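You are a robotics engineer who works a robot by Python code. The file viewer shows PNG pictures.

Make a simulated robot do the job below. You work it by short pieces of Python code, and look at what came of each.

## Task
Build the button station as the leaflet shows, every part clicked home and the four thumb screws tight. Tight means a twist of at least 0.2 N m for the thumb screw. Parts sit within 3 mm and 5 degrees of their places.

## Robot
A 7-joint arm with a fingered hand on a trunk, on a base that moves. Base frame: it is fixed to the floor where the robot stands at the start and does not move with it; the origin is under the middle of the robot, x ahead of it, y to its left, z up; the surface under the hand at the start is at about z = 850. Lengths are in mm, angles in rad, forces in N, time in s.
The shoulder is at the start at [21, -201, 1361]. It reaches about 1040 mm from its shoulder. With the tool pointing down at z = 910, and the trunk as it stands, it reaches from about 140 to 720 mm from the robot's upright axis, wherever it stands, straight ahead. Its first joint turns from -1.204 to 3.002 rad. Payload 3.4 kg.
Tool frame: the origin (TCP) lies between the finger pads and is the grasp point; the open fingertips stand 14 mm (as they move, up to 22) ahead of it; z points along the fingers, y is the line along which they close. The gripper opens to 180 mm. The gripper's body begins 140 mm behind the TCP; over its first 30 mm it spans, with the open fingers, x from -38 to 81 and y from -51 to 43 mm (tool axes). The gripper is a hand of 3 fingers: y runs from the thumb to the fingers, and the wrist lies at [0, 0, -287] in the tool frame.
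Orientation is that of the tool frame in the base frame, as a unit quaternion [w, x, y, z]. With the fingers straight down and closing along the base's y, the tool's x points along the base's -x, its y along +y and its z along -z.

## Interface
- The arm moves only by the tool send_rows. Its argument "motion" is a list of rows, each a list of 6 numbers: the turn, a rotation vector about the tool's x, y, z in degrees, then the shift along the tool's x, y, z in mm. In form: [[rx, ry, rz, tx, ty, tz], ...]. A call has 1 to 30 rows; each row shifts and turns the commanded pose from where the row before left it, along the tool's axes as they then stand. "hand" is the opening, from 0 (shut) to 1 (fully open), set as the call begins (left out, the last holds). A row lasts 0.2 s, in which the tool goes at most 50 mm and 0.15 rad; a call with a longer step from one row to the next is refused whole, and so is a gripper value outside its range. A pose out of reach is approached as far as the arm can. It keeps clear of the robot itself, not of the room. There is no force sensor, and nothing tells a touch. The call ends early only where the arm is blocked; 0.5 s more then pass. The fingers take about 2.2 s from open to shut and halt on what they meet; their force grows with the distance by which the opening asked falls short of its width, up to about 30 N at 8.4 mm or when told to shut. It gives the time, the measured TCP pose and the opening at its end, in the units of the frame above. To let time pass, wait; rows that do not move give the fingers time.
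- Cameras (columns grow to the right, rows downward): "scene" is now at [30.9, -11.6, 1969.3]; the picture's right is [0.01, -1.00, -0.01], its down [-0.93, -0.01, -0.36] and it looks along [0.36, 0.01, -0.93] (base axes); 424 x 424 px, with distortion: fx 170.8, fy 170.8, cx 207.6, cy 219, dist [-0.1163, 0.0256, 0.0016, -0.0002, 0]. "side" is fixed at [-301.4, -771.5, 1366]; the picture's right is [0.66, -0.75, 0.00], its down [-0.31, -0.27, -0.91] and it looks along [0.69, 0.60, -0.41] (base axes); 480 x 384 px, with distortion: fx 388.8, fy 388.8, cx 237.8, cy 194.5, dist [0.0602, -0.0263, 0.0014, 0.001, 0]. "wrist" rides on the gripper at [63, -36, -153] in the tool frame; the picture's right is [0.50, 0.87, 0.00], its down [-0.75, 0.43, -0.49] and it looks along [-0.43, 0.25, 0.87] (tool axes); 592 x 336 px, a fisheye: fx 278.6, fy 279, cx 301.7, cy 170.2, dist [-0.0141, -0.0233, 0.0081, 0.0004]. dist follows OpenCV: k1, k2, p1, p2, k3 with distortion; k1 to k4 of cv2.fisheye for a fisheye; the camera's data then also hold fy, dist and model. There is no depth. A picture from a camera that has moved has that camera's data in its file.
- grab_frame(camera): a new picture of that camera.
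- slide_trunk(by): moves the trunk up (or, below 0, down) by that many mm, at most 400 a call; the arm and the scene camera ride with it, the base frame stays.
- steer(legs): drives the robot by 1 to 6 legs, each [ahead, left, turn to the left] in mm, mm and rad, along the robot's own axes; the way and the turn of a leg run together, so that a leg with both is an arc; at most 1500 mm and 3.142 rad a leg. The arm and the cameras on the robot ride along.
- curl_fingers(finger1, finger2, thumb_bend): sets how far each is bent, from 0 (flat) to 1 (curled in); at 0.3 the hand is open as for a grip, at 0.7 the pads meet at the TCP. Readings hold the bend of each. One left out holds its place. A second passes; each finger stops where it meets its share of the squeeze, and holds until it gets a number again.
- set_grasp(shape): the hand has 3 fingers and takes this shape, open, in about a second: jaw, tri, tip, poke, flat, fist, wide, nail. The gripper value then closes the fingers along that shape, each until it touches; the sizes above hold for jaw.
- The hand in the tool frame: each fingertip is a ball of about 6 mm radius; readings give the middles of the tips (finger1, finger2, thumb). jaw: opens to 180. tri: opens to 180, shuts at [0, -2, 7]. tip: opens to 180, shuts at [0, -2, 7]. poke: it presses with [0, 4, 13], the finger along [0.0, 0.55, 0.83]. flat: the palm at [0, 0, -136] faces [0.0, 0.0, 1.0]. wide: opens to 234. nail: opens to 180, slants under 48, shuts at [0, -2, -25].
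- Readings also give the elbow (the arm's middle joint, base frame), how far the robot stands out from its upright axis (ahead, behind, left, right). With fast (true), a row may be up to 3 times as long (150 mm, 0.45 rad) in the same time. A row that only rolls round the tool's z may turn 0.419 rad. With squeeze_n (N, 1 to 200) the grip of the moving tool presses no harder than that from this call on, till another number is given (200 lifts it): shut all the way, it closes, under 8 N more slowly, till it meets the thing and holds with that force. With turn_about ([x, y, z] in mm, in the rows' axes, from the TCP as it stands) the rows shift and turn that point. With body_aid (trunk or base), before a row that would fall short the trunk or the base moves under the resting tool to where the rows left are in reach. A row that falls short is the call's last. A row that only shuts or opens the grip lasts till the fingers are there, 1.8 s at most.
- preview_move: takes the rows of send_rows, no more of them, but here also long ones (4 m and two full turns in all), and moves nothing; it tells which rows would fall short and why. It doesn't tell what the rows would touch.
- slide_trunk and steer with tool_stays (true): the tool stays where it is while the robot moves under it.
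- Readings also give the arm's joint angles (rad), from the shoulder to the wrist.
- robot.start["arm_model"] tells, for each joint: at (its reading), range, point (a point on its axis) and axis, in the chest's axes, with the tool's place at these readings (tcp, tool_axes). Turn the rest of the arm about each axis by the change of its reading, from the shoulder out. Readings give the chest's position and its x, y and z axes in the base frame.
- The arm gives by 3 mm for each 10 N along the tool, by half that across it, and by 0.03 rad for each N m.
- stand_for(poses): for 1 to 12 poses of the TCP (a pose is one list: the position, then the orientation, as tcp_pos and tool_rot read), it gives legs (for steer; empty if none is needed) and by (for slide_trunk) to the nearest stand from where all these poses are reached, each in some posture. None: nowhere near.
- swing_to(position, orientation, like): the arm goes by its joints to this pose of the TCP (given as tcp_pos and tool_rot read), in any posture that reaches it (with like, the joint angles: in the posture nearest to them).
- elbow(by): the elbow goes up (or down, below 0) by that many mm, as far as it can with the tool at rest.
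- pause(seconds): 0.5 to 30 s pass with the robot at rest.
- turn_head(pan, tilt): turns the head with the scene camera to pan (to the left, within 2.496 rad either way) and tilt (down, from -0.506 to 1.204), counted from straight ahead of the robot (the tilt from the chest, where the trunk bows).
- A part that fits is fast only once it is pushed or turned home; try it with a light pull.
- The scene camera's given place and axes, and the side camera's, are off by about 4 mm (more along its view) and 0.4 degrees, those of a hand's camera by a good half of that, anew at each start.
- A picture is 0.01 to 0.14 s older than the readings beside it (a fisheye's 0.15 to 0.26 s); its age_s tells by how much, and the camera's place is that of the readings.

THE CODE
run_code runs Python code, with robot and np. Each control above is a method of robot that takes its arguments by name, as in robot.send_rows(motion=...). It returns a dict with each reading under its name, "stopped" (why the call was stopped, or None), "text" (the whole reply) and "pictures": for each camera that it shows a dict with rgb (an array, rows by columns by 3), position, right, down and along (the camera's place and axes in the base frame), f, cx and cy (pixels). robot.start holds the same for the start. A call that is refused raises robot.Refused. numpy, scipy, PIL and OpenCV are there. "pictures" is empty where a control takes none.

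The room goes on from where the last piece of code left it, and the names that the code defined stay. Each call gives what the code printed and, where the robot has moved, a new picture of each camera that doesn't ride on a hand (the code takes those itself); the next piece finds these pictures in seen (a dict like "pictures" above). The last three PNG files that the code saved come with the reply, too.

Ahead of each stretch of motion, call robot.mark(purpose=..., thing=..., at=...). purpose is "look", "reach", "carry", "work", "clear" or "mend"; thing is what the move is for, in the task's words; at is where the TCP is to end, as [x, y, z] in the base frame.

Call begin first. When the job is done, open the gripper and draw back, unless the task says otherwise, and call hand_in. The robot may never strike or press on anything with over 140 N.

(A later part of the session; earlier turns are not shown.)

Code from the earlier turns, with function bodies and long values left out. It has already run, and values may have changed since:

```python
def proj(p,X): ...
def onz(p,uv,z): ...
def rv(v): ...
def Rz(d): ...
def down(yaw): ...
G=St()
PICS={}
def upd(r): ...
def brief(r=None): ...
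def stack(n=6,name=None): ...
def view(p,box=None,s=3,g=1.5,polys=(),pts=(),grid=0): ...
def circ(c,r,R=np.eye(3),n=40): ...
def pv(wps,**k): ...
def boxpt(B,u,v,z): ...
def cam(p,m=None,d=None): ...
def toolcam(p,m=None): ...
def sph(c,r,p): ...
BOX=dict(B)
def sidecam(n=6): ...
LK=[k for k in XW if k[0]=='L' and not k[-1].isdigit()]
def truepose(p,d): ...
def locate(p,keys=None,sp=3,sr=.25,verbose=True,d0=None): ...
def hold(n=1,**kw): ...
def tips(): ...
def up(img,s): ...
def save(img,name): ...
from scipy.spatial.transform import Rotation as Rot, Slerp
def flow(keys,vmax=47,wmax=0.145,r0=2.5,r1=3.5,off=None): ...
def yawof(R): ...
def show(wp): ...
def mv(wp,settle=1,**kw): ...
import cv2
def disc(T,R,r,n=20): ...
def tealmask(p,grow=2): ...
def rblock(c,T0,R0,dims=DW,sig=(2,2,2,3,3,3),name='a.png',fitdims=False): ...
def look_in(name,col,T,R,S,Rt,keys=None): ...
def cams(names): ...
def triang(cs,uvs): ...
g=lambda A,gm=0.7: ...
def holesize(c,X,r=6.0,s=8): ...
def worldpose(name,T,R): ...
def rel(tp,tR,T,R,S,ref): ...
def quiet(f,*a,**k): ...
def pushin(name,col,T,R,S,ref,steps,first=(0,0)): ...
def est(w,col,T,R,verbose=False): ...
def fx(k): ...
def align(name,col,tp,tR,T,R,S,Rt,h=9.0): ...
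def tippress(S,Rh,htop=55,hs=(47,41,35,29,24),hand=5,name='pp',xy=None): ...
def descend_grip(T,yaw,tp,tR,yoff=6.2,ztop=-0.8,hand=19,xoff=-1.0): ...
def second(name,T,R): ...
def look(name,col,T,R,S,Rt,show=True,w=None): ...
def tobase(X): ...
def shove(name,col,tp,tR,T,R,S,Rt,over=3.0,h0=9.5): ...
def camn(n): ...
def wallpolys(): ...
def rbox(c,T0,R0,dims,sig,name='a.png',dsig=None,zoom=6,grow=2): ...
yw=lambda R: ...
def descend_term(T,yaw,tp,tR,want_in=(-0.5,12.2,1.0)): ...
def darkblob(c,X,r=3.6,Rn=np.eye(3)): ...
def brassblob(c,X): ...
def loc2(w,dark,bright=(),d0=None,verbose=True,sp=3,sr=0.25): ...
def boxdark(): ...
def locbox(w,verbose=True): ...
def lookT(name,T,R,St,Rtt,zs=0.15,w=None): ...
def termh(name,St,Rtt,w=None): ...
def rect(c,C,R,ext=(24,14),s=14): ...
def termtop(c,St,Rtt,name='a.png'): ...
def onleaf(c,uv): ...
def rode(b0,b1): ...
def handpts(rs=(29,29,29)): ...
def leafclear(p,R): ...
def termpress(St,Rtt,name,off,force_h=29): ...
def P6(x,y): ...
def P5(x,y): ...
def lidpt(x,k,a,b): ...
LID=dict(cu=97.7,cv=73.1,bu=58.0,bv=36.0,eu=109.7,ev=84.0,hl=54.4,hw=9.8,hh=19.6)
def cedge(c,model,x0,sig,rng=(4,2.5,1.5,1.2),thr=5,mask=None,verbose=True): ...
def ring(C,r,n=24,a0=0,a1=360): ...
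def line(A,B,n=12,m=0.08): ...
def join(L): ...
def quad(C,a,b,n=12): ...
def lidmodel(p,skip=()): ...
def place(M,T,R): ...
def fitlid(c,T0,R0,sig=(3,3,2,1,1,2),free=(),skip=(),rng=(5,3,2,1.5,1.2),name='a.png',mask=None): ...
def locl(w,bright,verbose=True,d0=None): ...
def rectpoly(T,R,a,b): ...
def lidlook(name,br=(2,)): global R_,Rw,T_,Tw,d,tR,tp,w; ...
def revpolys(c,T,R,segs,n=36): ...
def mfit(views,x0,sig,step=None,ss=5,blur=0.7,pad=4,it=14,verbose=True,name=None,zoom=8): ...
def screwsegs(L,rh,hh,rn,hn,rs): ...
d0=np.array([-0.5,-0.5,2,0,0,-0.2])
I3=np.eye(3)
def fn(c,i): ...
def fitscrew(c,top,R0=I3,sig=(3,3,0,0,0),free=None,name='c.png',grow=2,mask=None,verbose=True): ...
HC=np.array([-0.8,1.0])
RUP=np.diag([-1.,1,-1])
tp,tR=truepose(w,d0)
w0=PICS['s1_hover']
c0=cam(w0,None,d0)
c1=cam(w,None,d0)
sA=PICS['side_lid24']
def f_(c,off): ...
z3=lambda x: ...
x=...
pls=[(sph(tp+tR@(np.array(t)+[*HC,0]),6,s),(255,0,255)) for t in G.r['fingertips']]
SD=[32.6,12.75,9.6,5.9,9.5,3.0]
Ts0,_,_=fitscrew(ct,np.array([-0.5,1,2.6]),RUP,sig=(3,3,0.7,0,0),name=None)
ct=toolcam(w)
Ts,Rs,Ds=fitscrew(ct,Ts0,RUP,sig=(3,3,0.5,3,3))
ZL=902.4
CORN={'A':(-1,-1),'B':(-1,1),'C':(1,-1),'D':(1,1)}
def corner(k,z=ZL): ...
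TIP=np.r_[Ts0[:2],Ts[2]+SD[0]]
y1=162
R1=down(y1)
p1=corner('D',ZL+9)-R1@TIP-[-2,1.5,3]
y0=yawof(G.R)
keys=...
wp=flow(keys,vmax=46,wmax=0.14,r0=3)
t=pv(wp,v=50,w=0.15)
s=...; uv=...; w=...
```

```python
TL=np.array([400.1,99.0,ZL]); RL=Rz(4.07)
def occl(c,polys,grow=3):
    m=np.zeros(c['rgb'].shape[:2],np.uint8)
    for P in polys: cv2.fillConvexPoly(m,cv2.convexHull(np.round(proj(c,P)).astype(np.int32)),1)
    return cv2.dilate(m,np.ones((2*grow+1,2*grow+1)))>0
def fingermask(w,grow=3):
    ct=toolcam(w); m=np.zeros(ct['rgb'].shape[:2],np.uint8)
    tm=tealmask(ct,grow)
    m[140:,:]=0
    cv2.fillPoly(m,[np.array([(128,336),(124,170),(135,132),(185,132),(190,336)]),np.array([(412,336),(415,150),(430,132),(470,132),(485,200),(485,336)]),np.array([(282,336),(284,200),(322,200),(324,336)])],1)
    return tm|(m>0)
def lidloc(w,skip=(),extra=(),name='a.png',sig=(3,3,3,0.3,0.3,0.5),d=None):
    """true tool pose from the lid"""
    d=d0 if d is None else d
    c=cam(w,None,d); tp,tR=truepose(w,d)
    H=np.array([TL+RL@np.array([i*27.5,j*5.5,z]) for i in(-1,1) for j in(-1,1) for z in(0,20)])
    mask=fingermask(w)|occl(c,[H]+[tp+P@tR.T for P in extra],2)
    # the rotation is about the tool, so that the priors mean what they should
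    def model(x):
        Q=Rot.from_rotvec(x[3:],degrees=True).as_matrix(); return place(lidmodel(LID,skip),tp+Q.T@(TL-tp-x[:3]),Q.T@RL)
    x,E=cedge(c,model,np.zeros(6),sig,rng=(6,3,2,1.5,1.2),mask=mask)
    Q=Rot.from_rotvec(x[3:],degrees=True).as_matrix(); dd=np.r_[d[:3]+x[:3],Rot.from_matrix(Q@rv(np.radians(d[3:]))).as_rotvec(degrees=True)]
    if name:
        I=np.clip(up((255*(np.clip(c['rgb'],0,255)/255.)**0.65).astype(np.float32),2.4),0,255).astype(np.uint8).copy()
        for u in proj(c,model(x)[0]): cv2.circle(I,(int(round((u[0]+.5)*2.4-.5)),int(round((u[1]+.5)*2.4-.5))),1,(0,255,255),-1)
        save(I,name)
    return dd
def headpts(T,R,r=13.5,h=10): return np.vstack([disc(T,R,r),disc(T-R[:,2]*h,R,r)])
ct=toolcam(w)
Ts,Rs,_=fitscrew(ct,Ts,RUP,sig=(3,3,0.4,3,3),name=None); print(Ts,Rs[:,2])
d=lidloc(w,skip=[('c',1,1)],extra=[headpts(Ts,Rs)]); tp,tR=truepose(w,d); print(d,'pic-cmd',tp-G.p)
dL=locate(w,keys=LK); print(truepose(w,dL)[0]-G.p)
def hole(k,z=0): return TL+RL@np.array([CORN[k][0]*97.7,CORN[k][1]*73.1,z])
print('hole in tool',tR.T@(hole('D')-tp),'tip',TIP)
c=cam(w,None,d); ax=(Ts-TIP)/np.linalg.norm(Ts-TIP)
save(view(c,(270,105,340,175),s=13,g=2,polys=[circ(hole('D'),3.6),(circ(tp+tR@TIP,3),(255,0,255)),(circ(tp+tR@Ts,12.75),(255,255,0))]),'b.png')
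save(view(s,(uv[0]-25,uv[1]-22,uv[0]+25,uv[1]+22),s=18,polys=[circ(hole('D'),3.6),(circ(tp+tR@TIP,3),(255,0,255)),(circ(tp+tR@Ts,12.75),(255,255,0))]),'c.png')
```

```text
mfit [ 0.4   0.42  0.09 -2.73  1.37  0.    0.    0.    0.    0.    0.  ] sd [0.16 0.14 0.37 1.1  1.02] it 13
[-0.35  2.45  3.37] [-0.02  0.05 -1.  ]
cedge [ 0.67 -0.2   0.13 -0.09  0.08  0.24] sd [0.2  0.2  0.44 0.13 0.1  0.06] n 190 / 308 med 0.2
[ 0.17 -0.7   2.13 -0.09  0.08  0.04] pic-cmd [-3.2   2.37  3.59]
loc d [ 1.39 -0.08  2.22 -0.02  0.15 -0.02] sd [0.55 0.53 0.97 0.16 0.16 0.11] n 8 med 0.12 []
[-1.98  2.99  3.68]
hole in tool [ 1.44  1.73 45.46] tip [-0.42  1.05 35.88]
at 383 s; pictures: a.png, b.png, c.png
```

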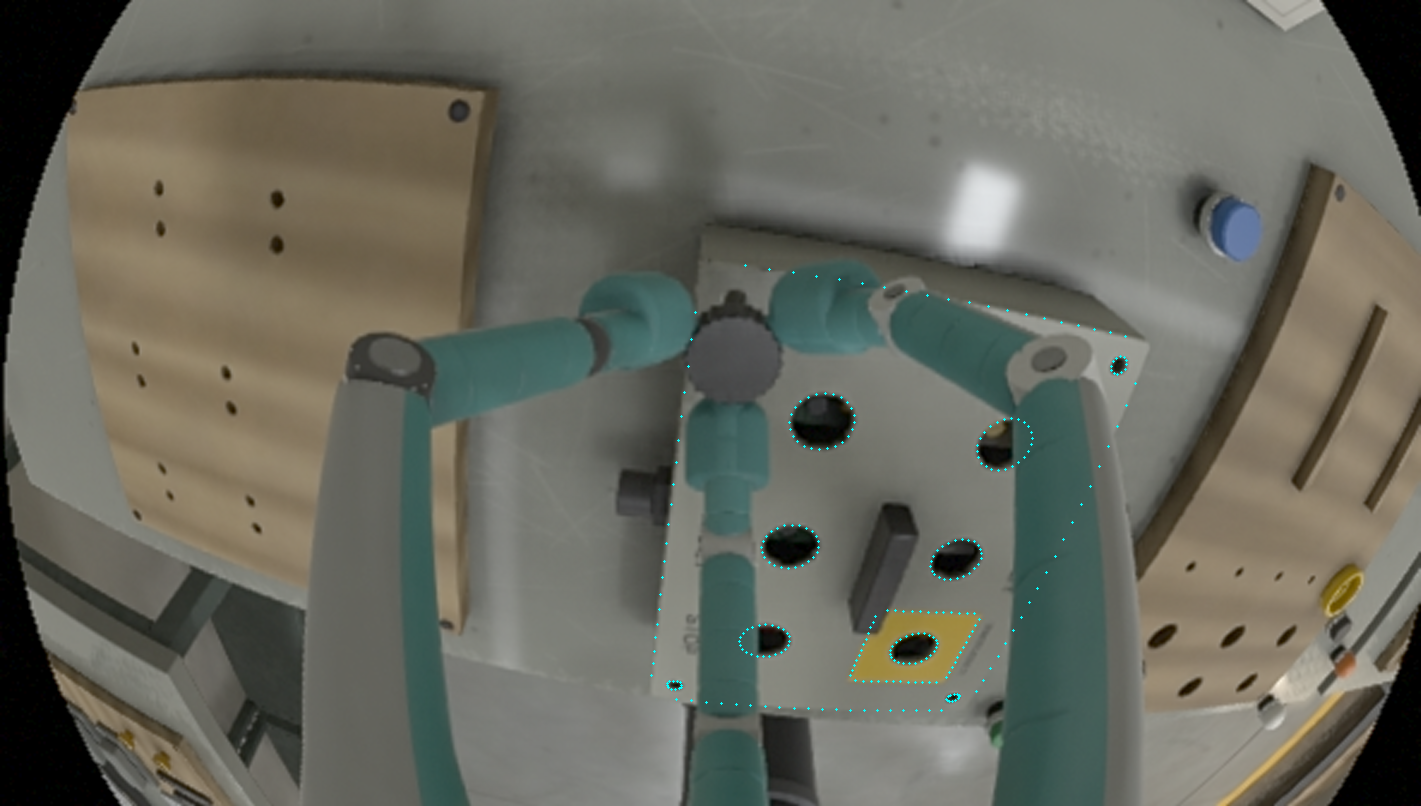

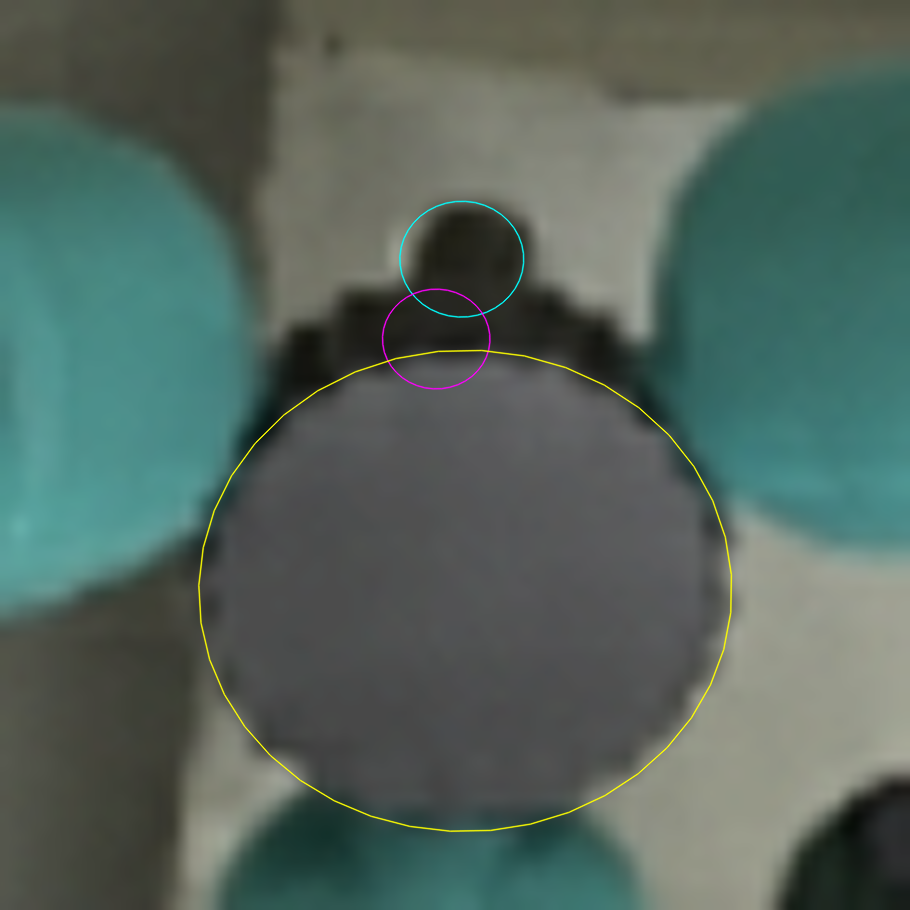

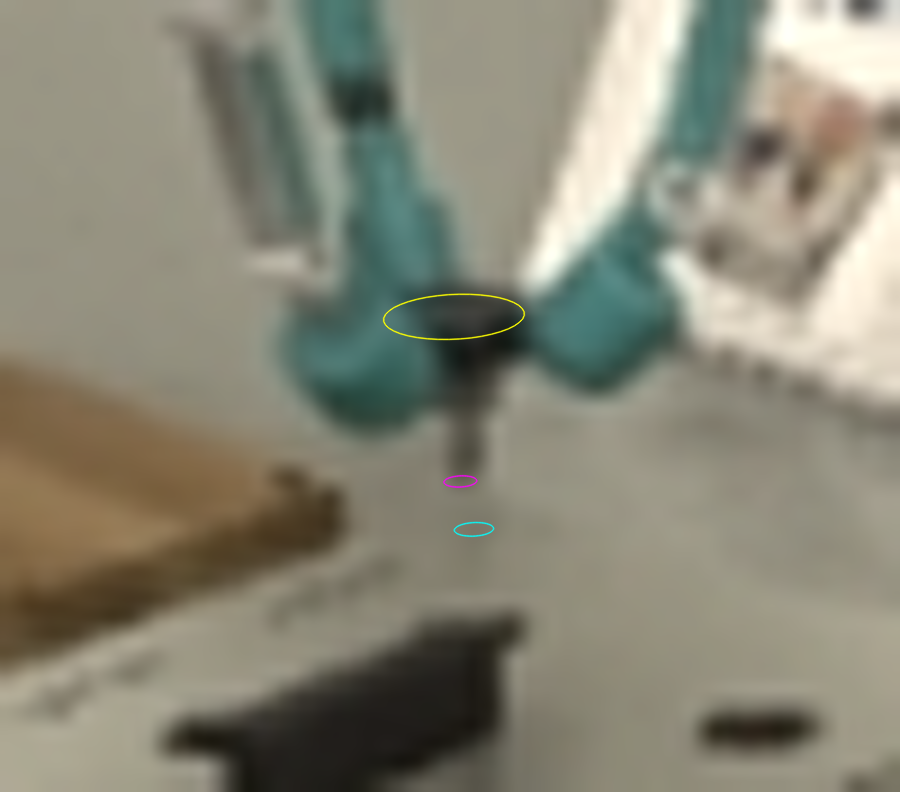

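```python
dl=G.R@np.array([1.8,0.1,0]); xy=G.p[:2]+dl[:2]; z0=G.p[2]
mv([(np.r_[xy,z0-h],G.R.copy()) for h in (1.5,4.5,8,11,13)]); tips()
def screwlook(name,k,side=True):
    global w,d,tp,tR,Ts,Rs,s,ct
    w=stack(6,name); ct=toolcam(w)
    Ts,Rs,_=fitscrew(ct,Ts,RUP,sig=(3,3,1.5,3,3),name=None,verbose=False)
    d=lidloc(w,skip=[('c',*CORN[j]) for j in set(DONE)|{k}],extra=[headpts(Ts,Rs)]); tp,tR=truepose(w,d)
    print('pic-cmd',(tp-G.p).round(2),'head in tool',Ts.round(2),Rs[:,2].round(3),'hole in tool',(tR.T@(hole(k)-tp)).round(2),'head top z',(tp+tR@Ts)[2].round(2))
    c=cam(w,None,d)
    A=view(c,(270,105,340,175),s=10,g=2,polys=[circ(hole(k),3.6),(circ(tp+tR@Ts,12.75,tR@Rs),(255,255,0))])
    s=sidecam(12); PICS['side_'+name]=s; uv=np.round(proj(s,hole(k,15))[0])
    B=view(s,(uv[0]-25,uv[1]-25,uv[0]+25,uv[1]+25),s=14,polys=[circ(hole(k),3.6),(circ(tp+tR@Ts,12.75),(255,255,0))])
    save(np.hstack([A,B]),'b.png')
DONE=[]
screwlook('s1_c2','D')
```

```text
t 384.2 stop None tcp [494.6 180.9 931.2] err [-2.07  3.15 -0.08] rot err deg [ 0.11 -0.02  0.05] w 22.6 q [ 1.47 -0.03 -2.    1.35  1.56 -1.13 -3.  ]
t 384.2 w 22.6 tips [[16.5, 9.0, 6.9], [-13.6, 7.7, 6.7], [-0.4, -16.5, 6.6]]
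cedge [-0.24 -0.37  1.29  0.12 -0.23  0.28] sd [0.21 0.18 0.4  0.1  0.09 0.06] n 189 / 308 med 0.2
pic-cmd [-2.7   2.43  2.72] head in tool [-0.64  2.46  3.48] [-0.    0.01 -1.  ] hole in tool [-1.03  1.92 31.59] head top z 930.51
at 384 s; pictures: scene, side, a.png, b.png
```

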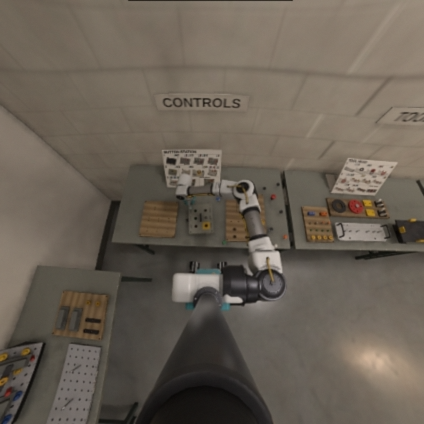

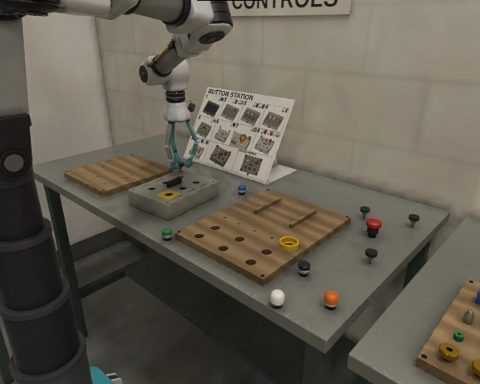

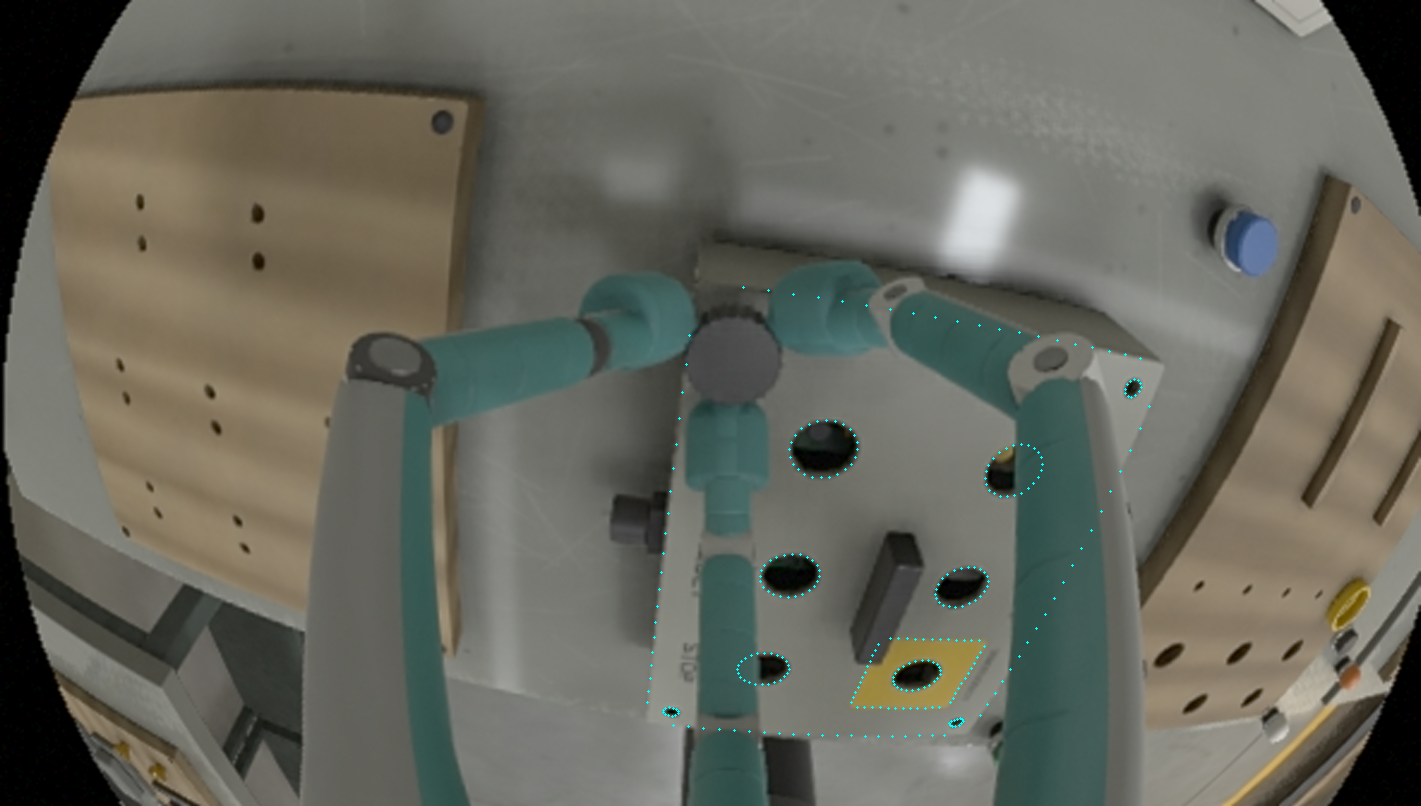

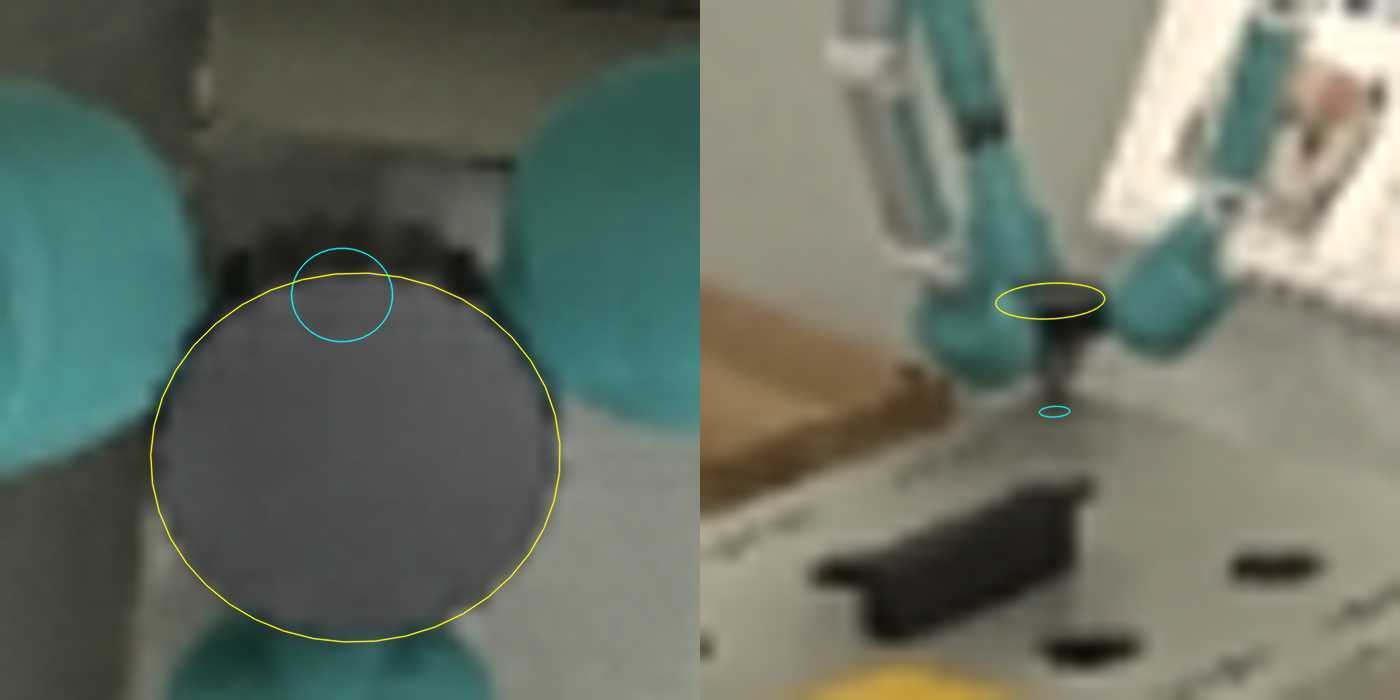

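```python
z0=G.p[2]
mv([(np.r_[G.p[:2],z0-h],G.R.copy()) for h in (2,4)]); tips()
screwlook('s1_c3','D')
```

```text
t 385.4 stop None tcp [493.7 181.2 927.5] err [-2.97  3.45  0.22] rot err deg [ 0.11 -0.02  0.05] w 23.2 q [ 1.46 -0.03 -2.    1.34  1.56 -1.12 -3.  ]
t 385.4 w 23.2 tips [[15.5, 10.0, 7.0], [-13.6, 7.7, 6.7], [0.1, -14.8, 5.9]]
cedge [ 0.11  0.02 -0.49  0.17 -0.1   0.18] sd [0.2  0.16 0.39 0.1  0.09 0.06] n 189 / 308 med 0.19
pic-cmd [-2.83  2.01  1.44] head in tool [-0.73  2.55  3.39] [ 0.01 -0.   -1.  ] hole in tool [-1.03  1.46 26.32] head top z 925.32
at 385 s; pictures: scene, side, a.png, b.png
```

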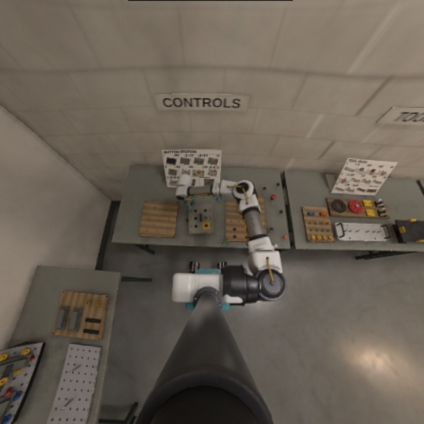

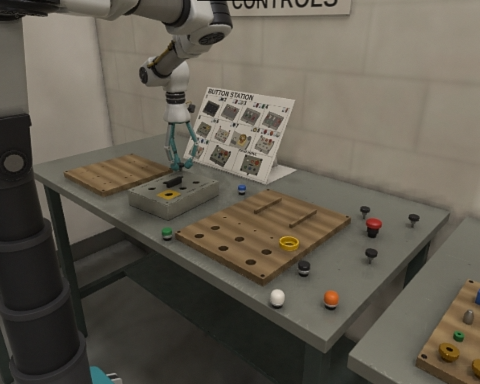

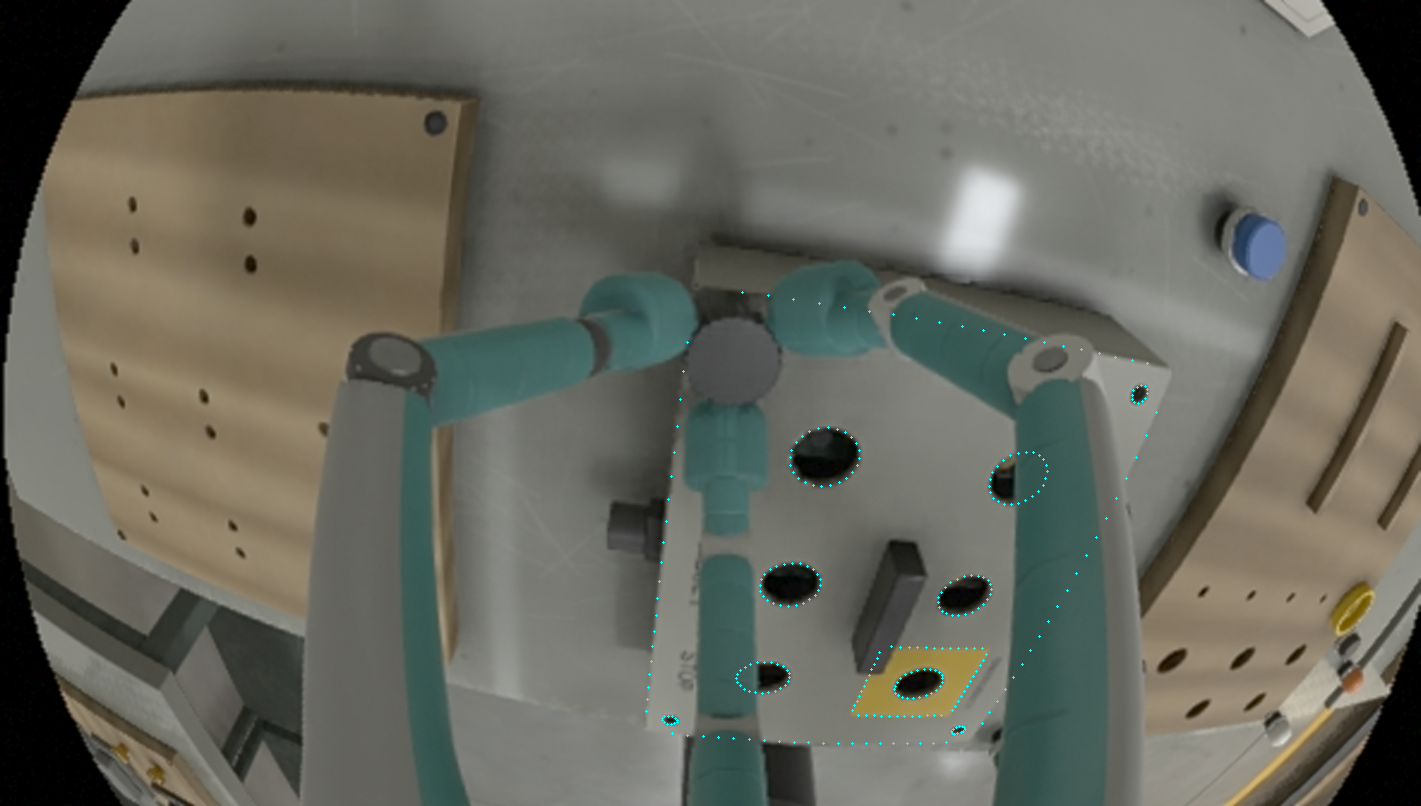

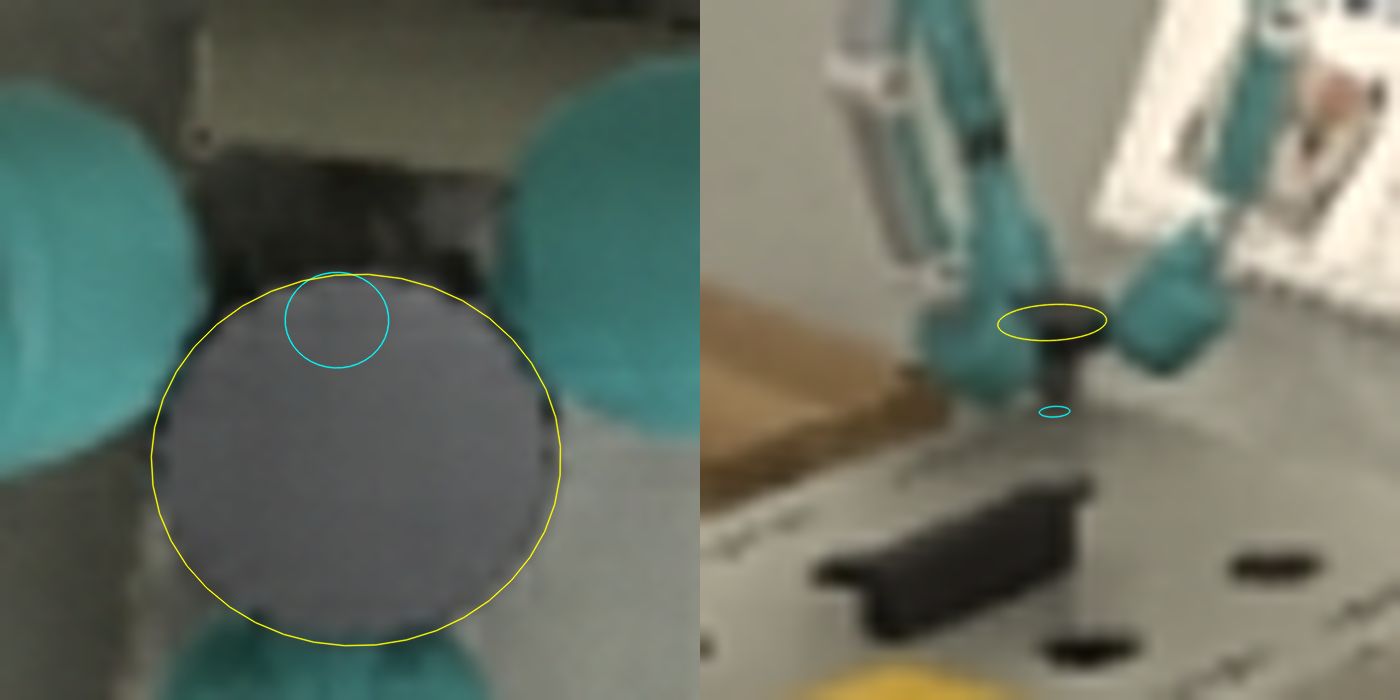

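```python
z0=G.p[2]
mv([(np.r_[G.p[:2],z0-h],G.R.copy()) for h in (2,3.5)]); tips()
screwlook('s1_c4','D')
```

```text
t 386.3 stop None tcp [494.3 180.8 925.4] err [-2.37  3.05  1.62] rot err deg [ 0.23 -0.04  0.05] w 22.7 q [ 1.46 -0.03 -2.    1.33  1.55 -1.12 -3.  ]
t 386.3 w 22.7 tips [[14.6, 8.8, 6.0], [-14.8, 7.1, 7.0], [-0.2, -13.8, 5.8]]
cedge [-0.41  0.08 -0.36  0.22 -0.16  0.2 ] sd [0.21 0.18 0.37 0.1  0.08 0.06] n 188 / 308 med 0.2
pic-cmd [-3.11  2.49  3.41] head in tool [-2.46  2.85  3.43] [-0.01  0.02 -1.  ] hole in tool [-0.69  1.88 24.78] head top z 923.74
at 386 s; pictures: scene, side, a.png, b.png
```

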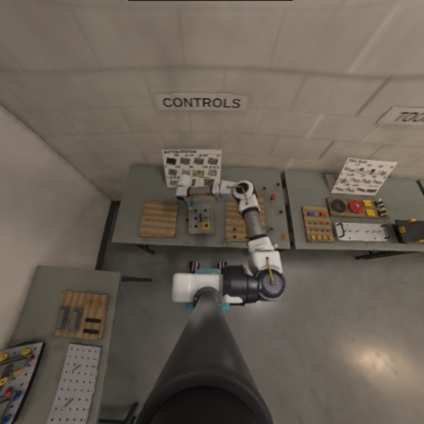

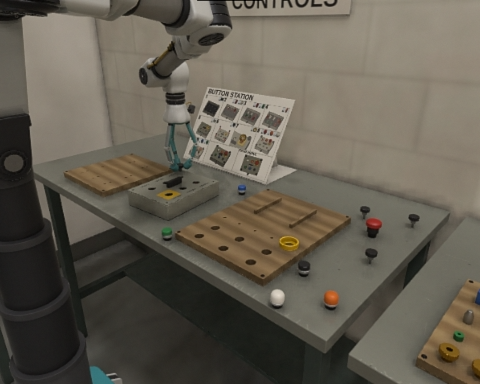

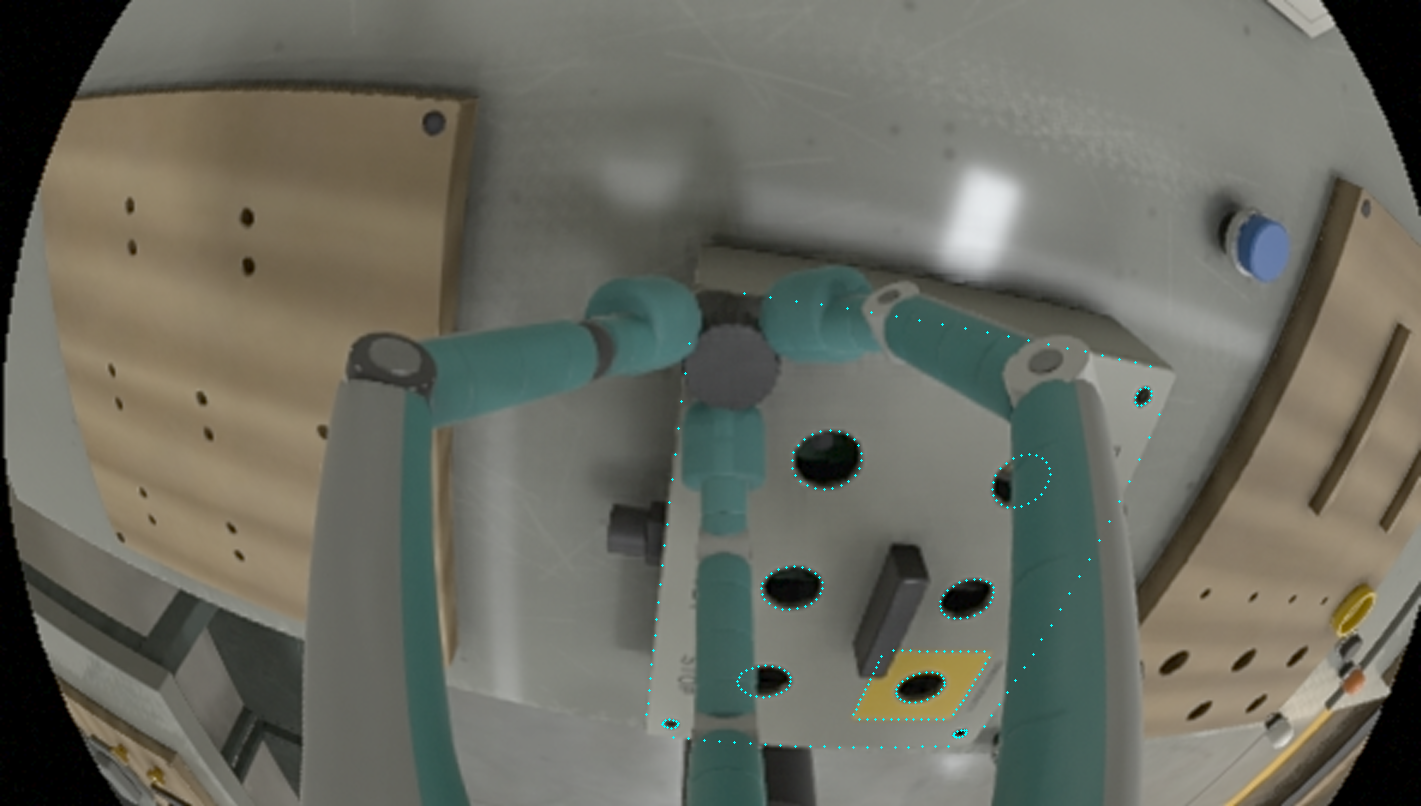

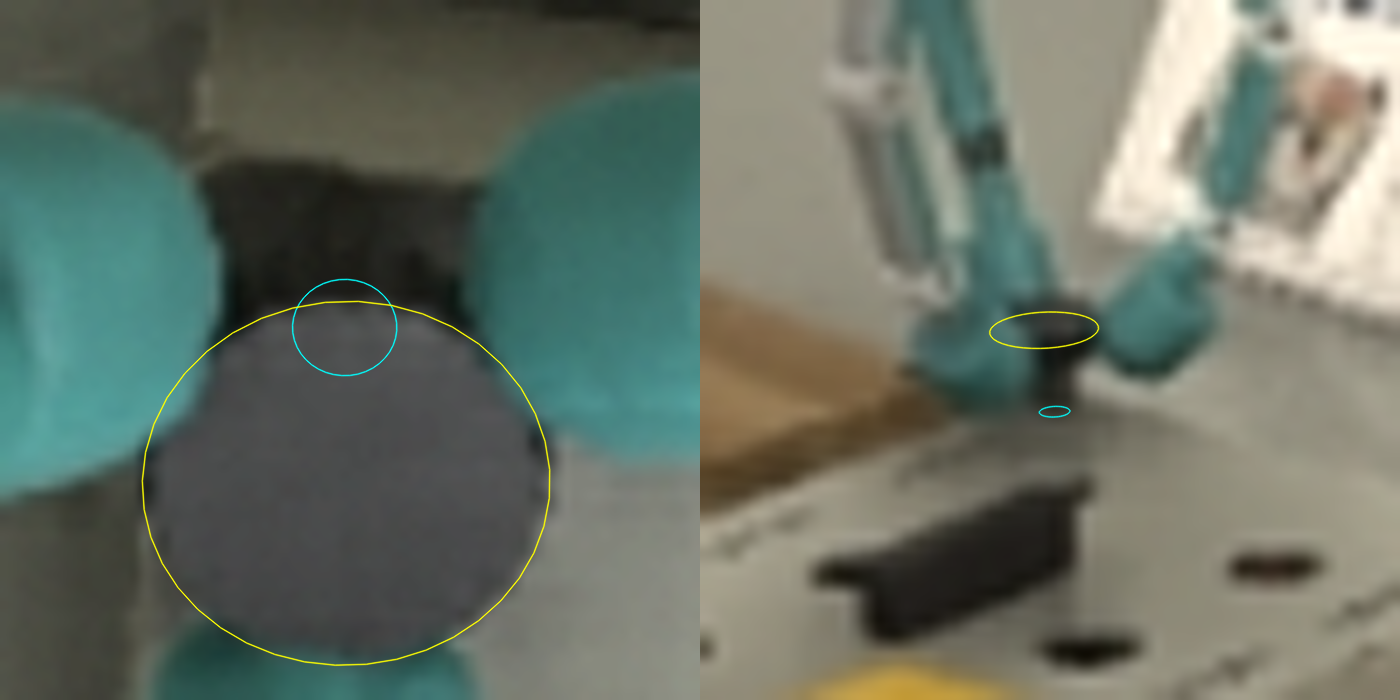

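```python
def roll(deg,step=22,**kw):
    """pure roll about the tool's z; + is clockwise from above"""
    n=int(np.ceil(abs(deg)/step))+1; wgt=np.ones(n); wgt[0]=wgt[-1]=0.5; a=deg*wgt/wgt.sum()
    r=robot.send_rows(motion=[[0,0,float(x),0,0,0] for x in a],**kw); upd(r)
    G.R=G.R@Rz(deg); brief(); return r
robot.mark(purpose='work',thing='thumb screw',at=[round(float(a)) for a in corner('D',924)])
roll(170,squeeze_n=9); tips()
screwlook('s1_t1','D')
```

```text
t 388.7 stop None tcp [494.  179.4 924.6] err [-2.67  1.65  0.82] rot err deg [-0.22  0.13 -0.02] w 22.4 q [ 1.44 -0.03 -1.99  1.33  1.54 -1.14 -0.04]
t 388.7 w 22.4 tips [[14.1, 8.4, 6.4], [-12.7, 7.4, 6.2], [-0.2, -13.8, 5.8]]
cedge [-0.1  -1.06  0.19 -0.08 -0.05  0.95] sd [0.23 0.13 0.4  0.18 0.21 0.09] n 76 / 308 med 0.18
pic-cmd [-4.73 -0.62  3.23] head in tool [-0.88  2.23  3.57] [ 0.01 -0.02 -1.  ] hole in tool [-0.17  1.78 24.61] head top z 923.44
at 389 s; pictures: scene, side, a.png, b.png
```

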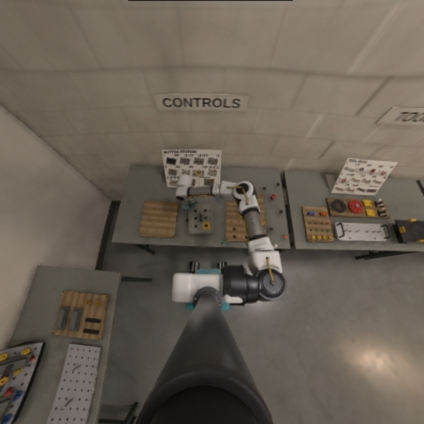

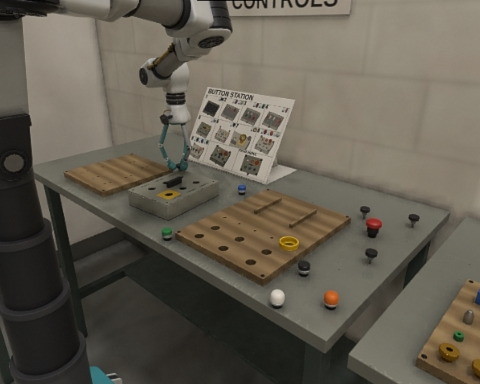

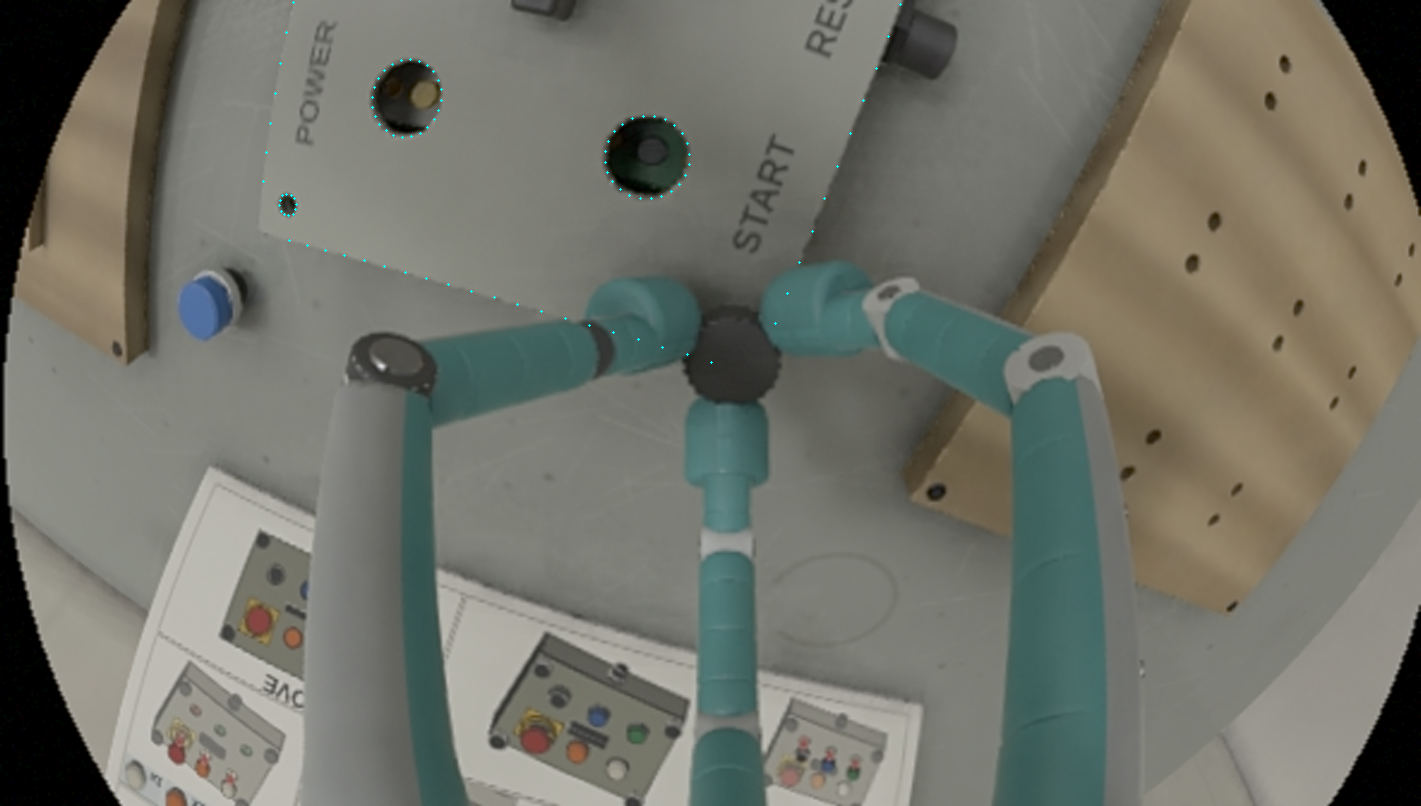

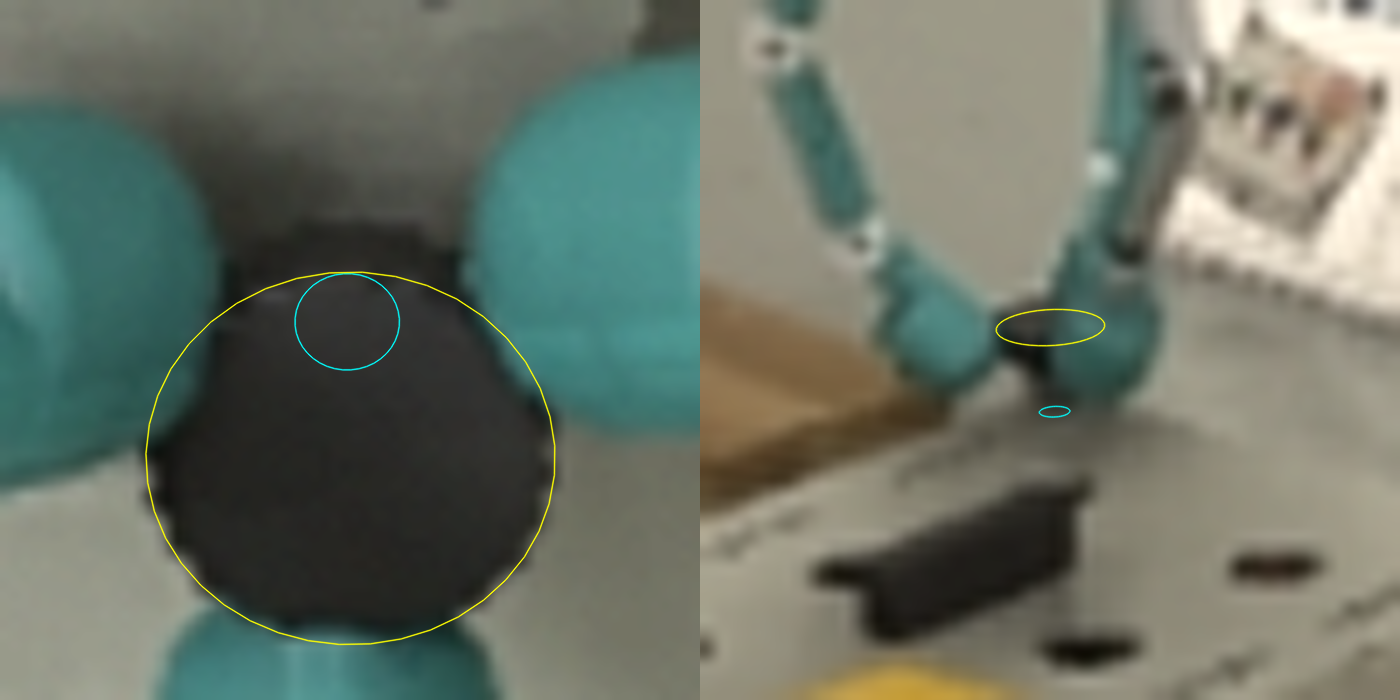

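```python
dL=locate(w,keys=LK); print(d)
def sdiff(a,b,box=(120,160,230,225),name='c.png',z=12):
    A=PICS[a]['rgb'].astype(float); B=PICS[b]['rgb'].astype(float)
    save(np.clip(128+3*up((B-A)[box[1]:box[3],box[0]:box[2]].astype(np.float32),z),0,255).astype(np.uint8),name)
sdiff('side_s1_c4','side_s1_t1')
print(G.r['joint angles'],G.r['tool_rot'],yawof(G.R),yawof(G.mR),yawof(w['R']))
```

```text
loc d [ 0.36 -1.    1.87 -0.32  0.15  0.71] sd [0.66 0.29 0.7  0.13 0.14 0.12] n 10 med 0.09 []
[-0.6  -1.56  2.19 -0.08 -0.05  0.75]
[1.443, -0.028, -1.988, 1.33, 1.538, -1.143, -0.037] [-0.001, 0.07, 0.998, -0.002] -8.000000000000057 -8.024139547772933 -8.001140692769468
at 389 s; pictures: c.png
```

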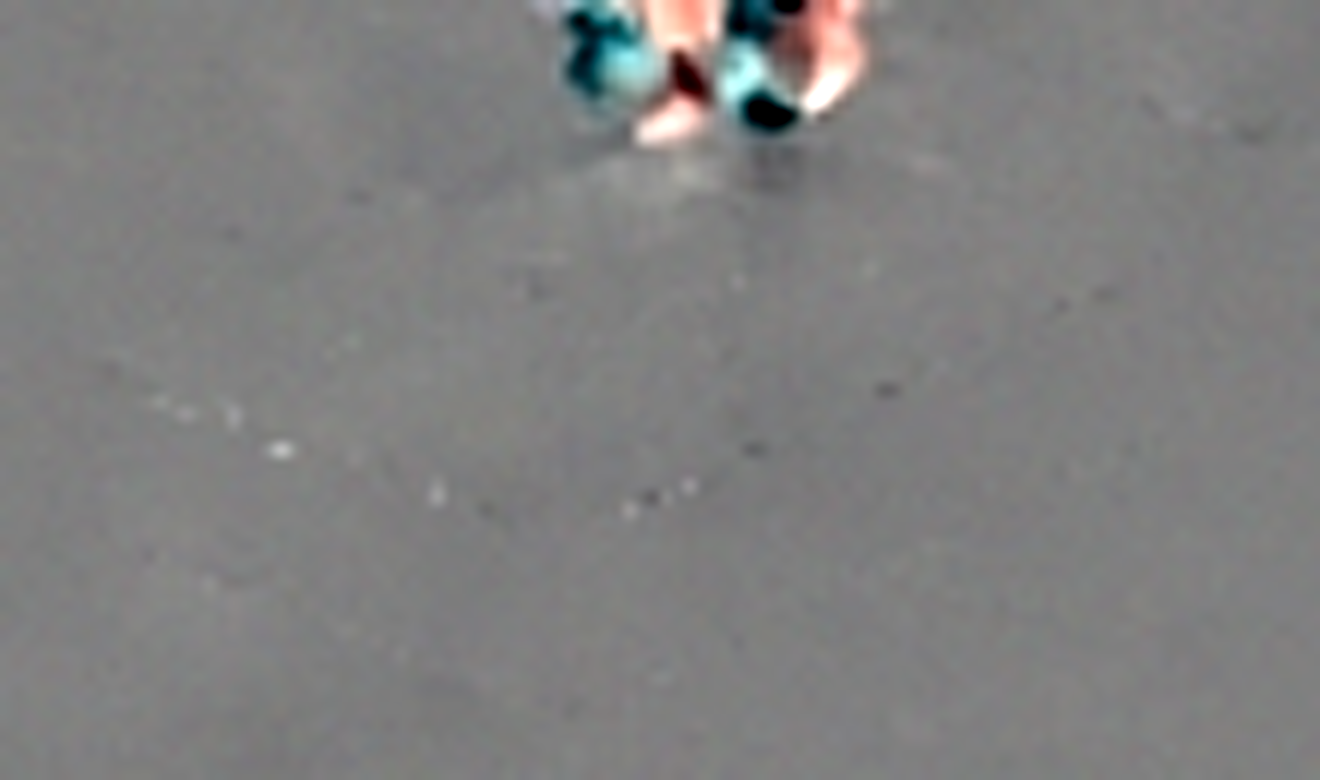

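```python
roll(170); tips()
d0_=d0; 
screwlook('s1_t2','D'); print(d)
dL=locate(w,keys=LK); print('lag',yawof(tR)-yawof(G.R))
```

```text
t 391.1 stop None tcp [493.3 180.9 923. ] err [-3.37  3.15 -0.78] rot err deg [-0.11 -0.   -0.17] w 23.3 q [ 1.42 -0.02 -1.96  1.33  1.5  -1.16  2.93]
t 391.1 w 23.3 tips [[12.6, 8.9, 5.2], [-13.9, 7.3, 5.8], [-0.2, -13.8, 5.8]]
cedge [-0.12 -0.49 -0.83  0.38 -0.19  2.81] sd [0.16 0.2  0.44 0.09 0.11 0.07] n 166 / 308 med 0.2
pic-cmd [-3.69  2.78  2.21] head in tool [-2.54  2.6   3.95] [-0.03  0.01 -1.  ] hole in tool [-0.78  1.73 23.58] head top z 922.02
[-0.62 -0.99  1.17  0.38 -0.19  2.61]
too few ['Lc']
lag 2.515767129538119
at 391 s; pictures: scene, side, a.png, b.png
```

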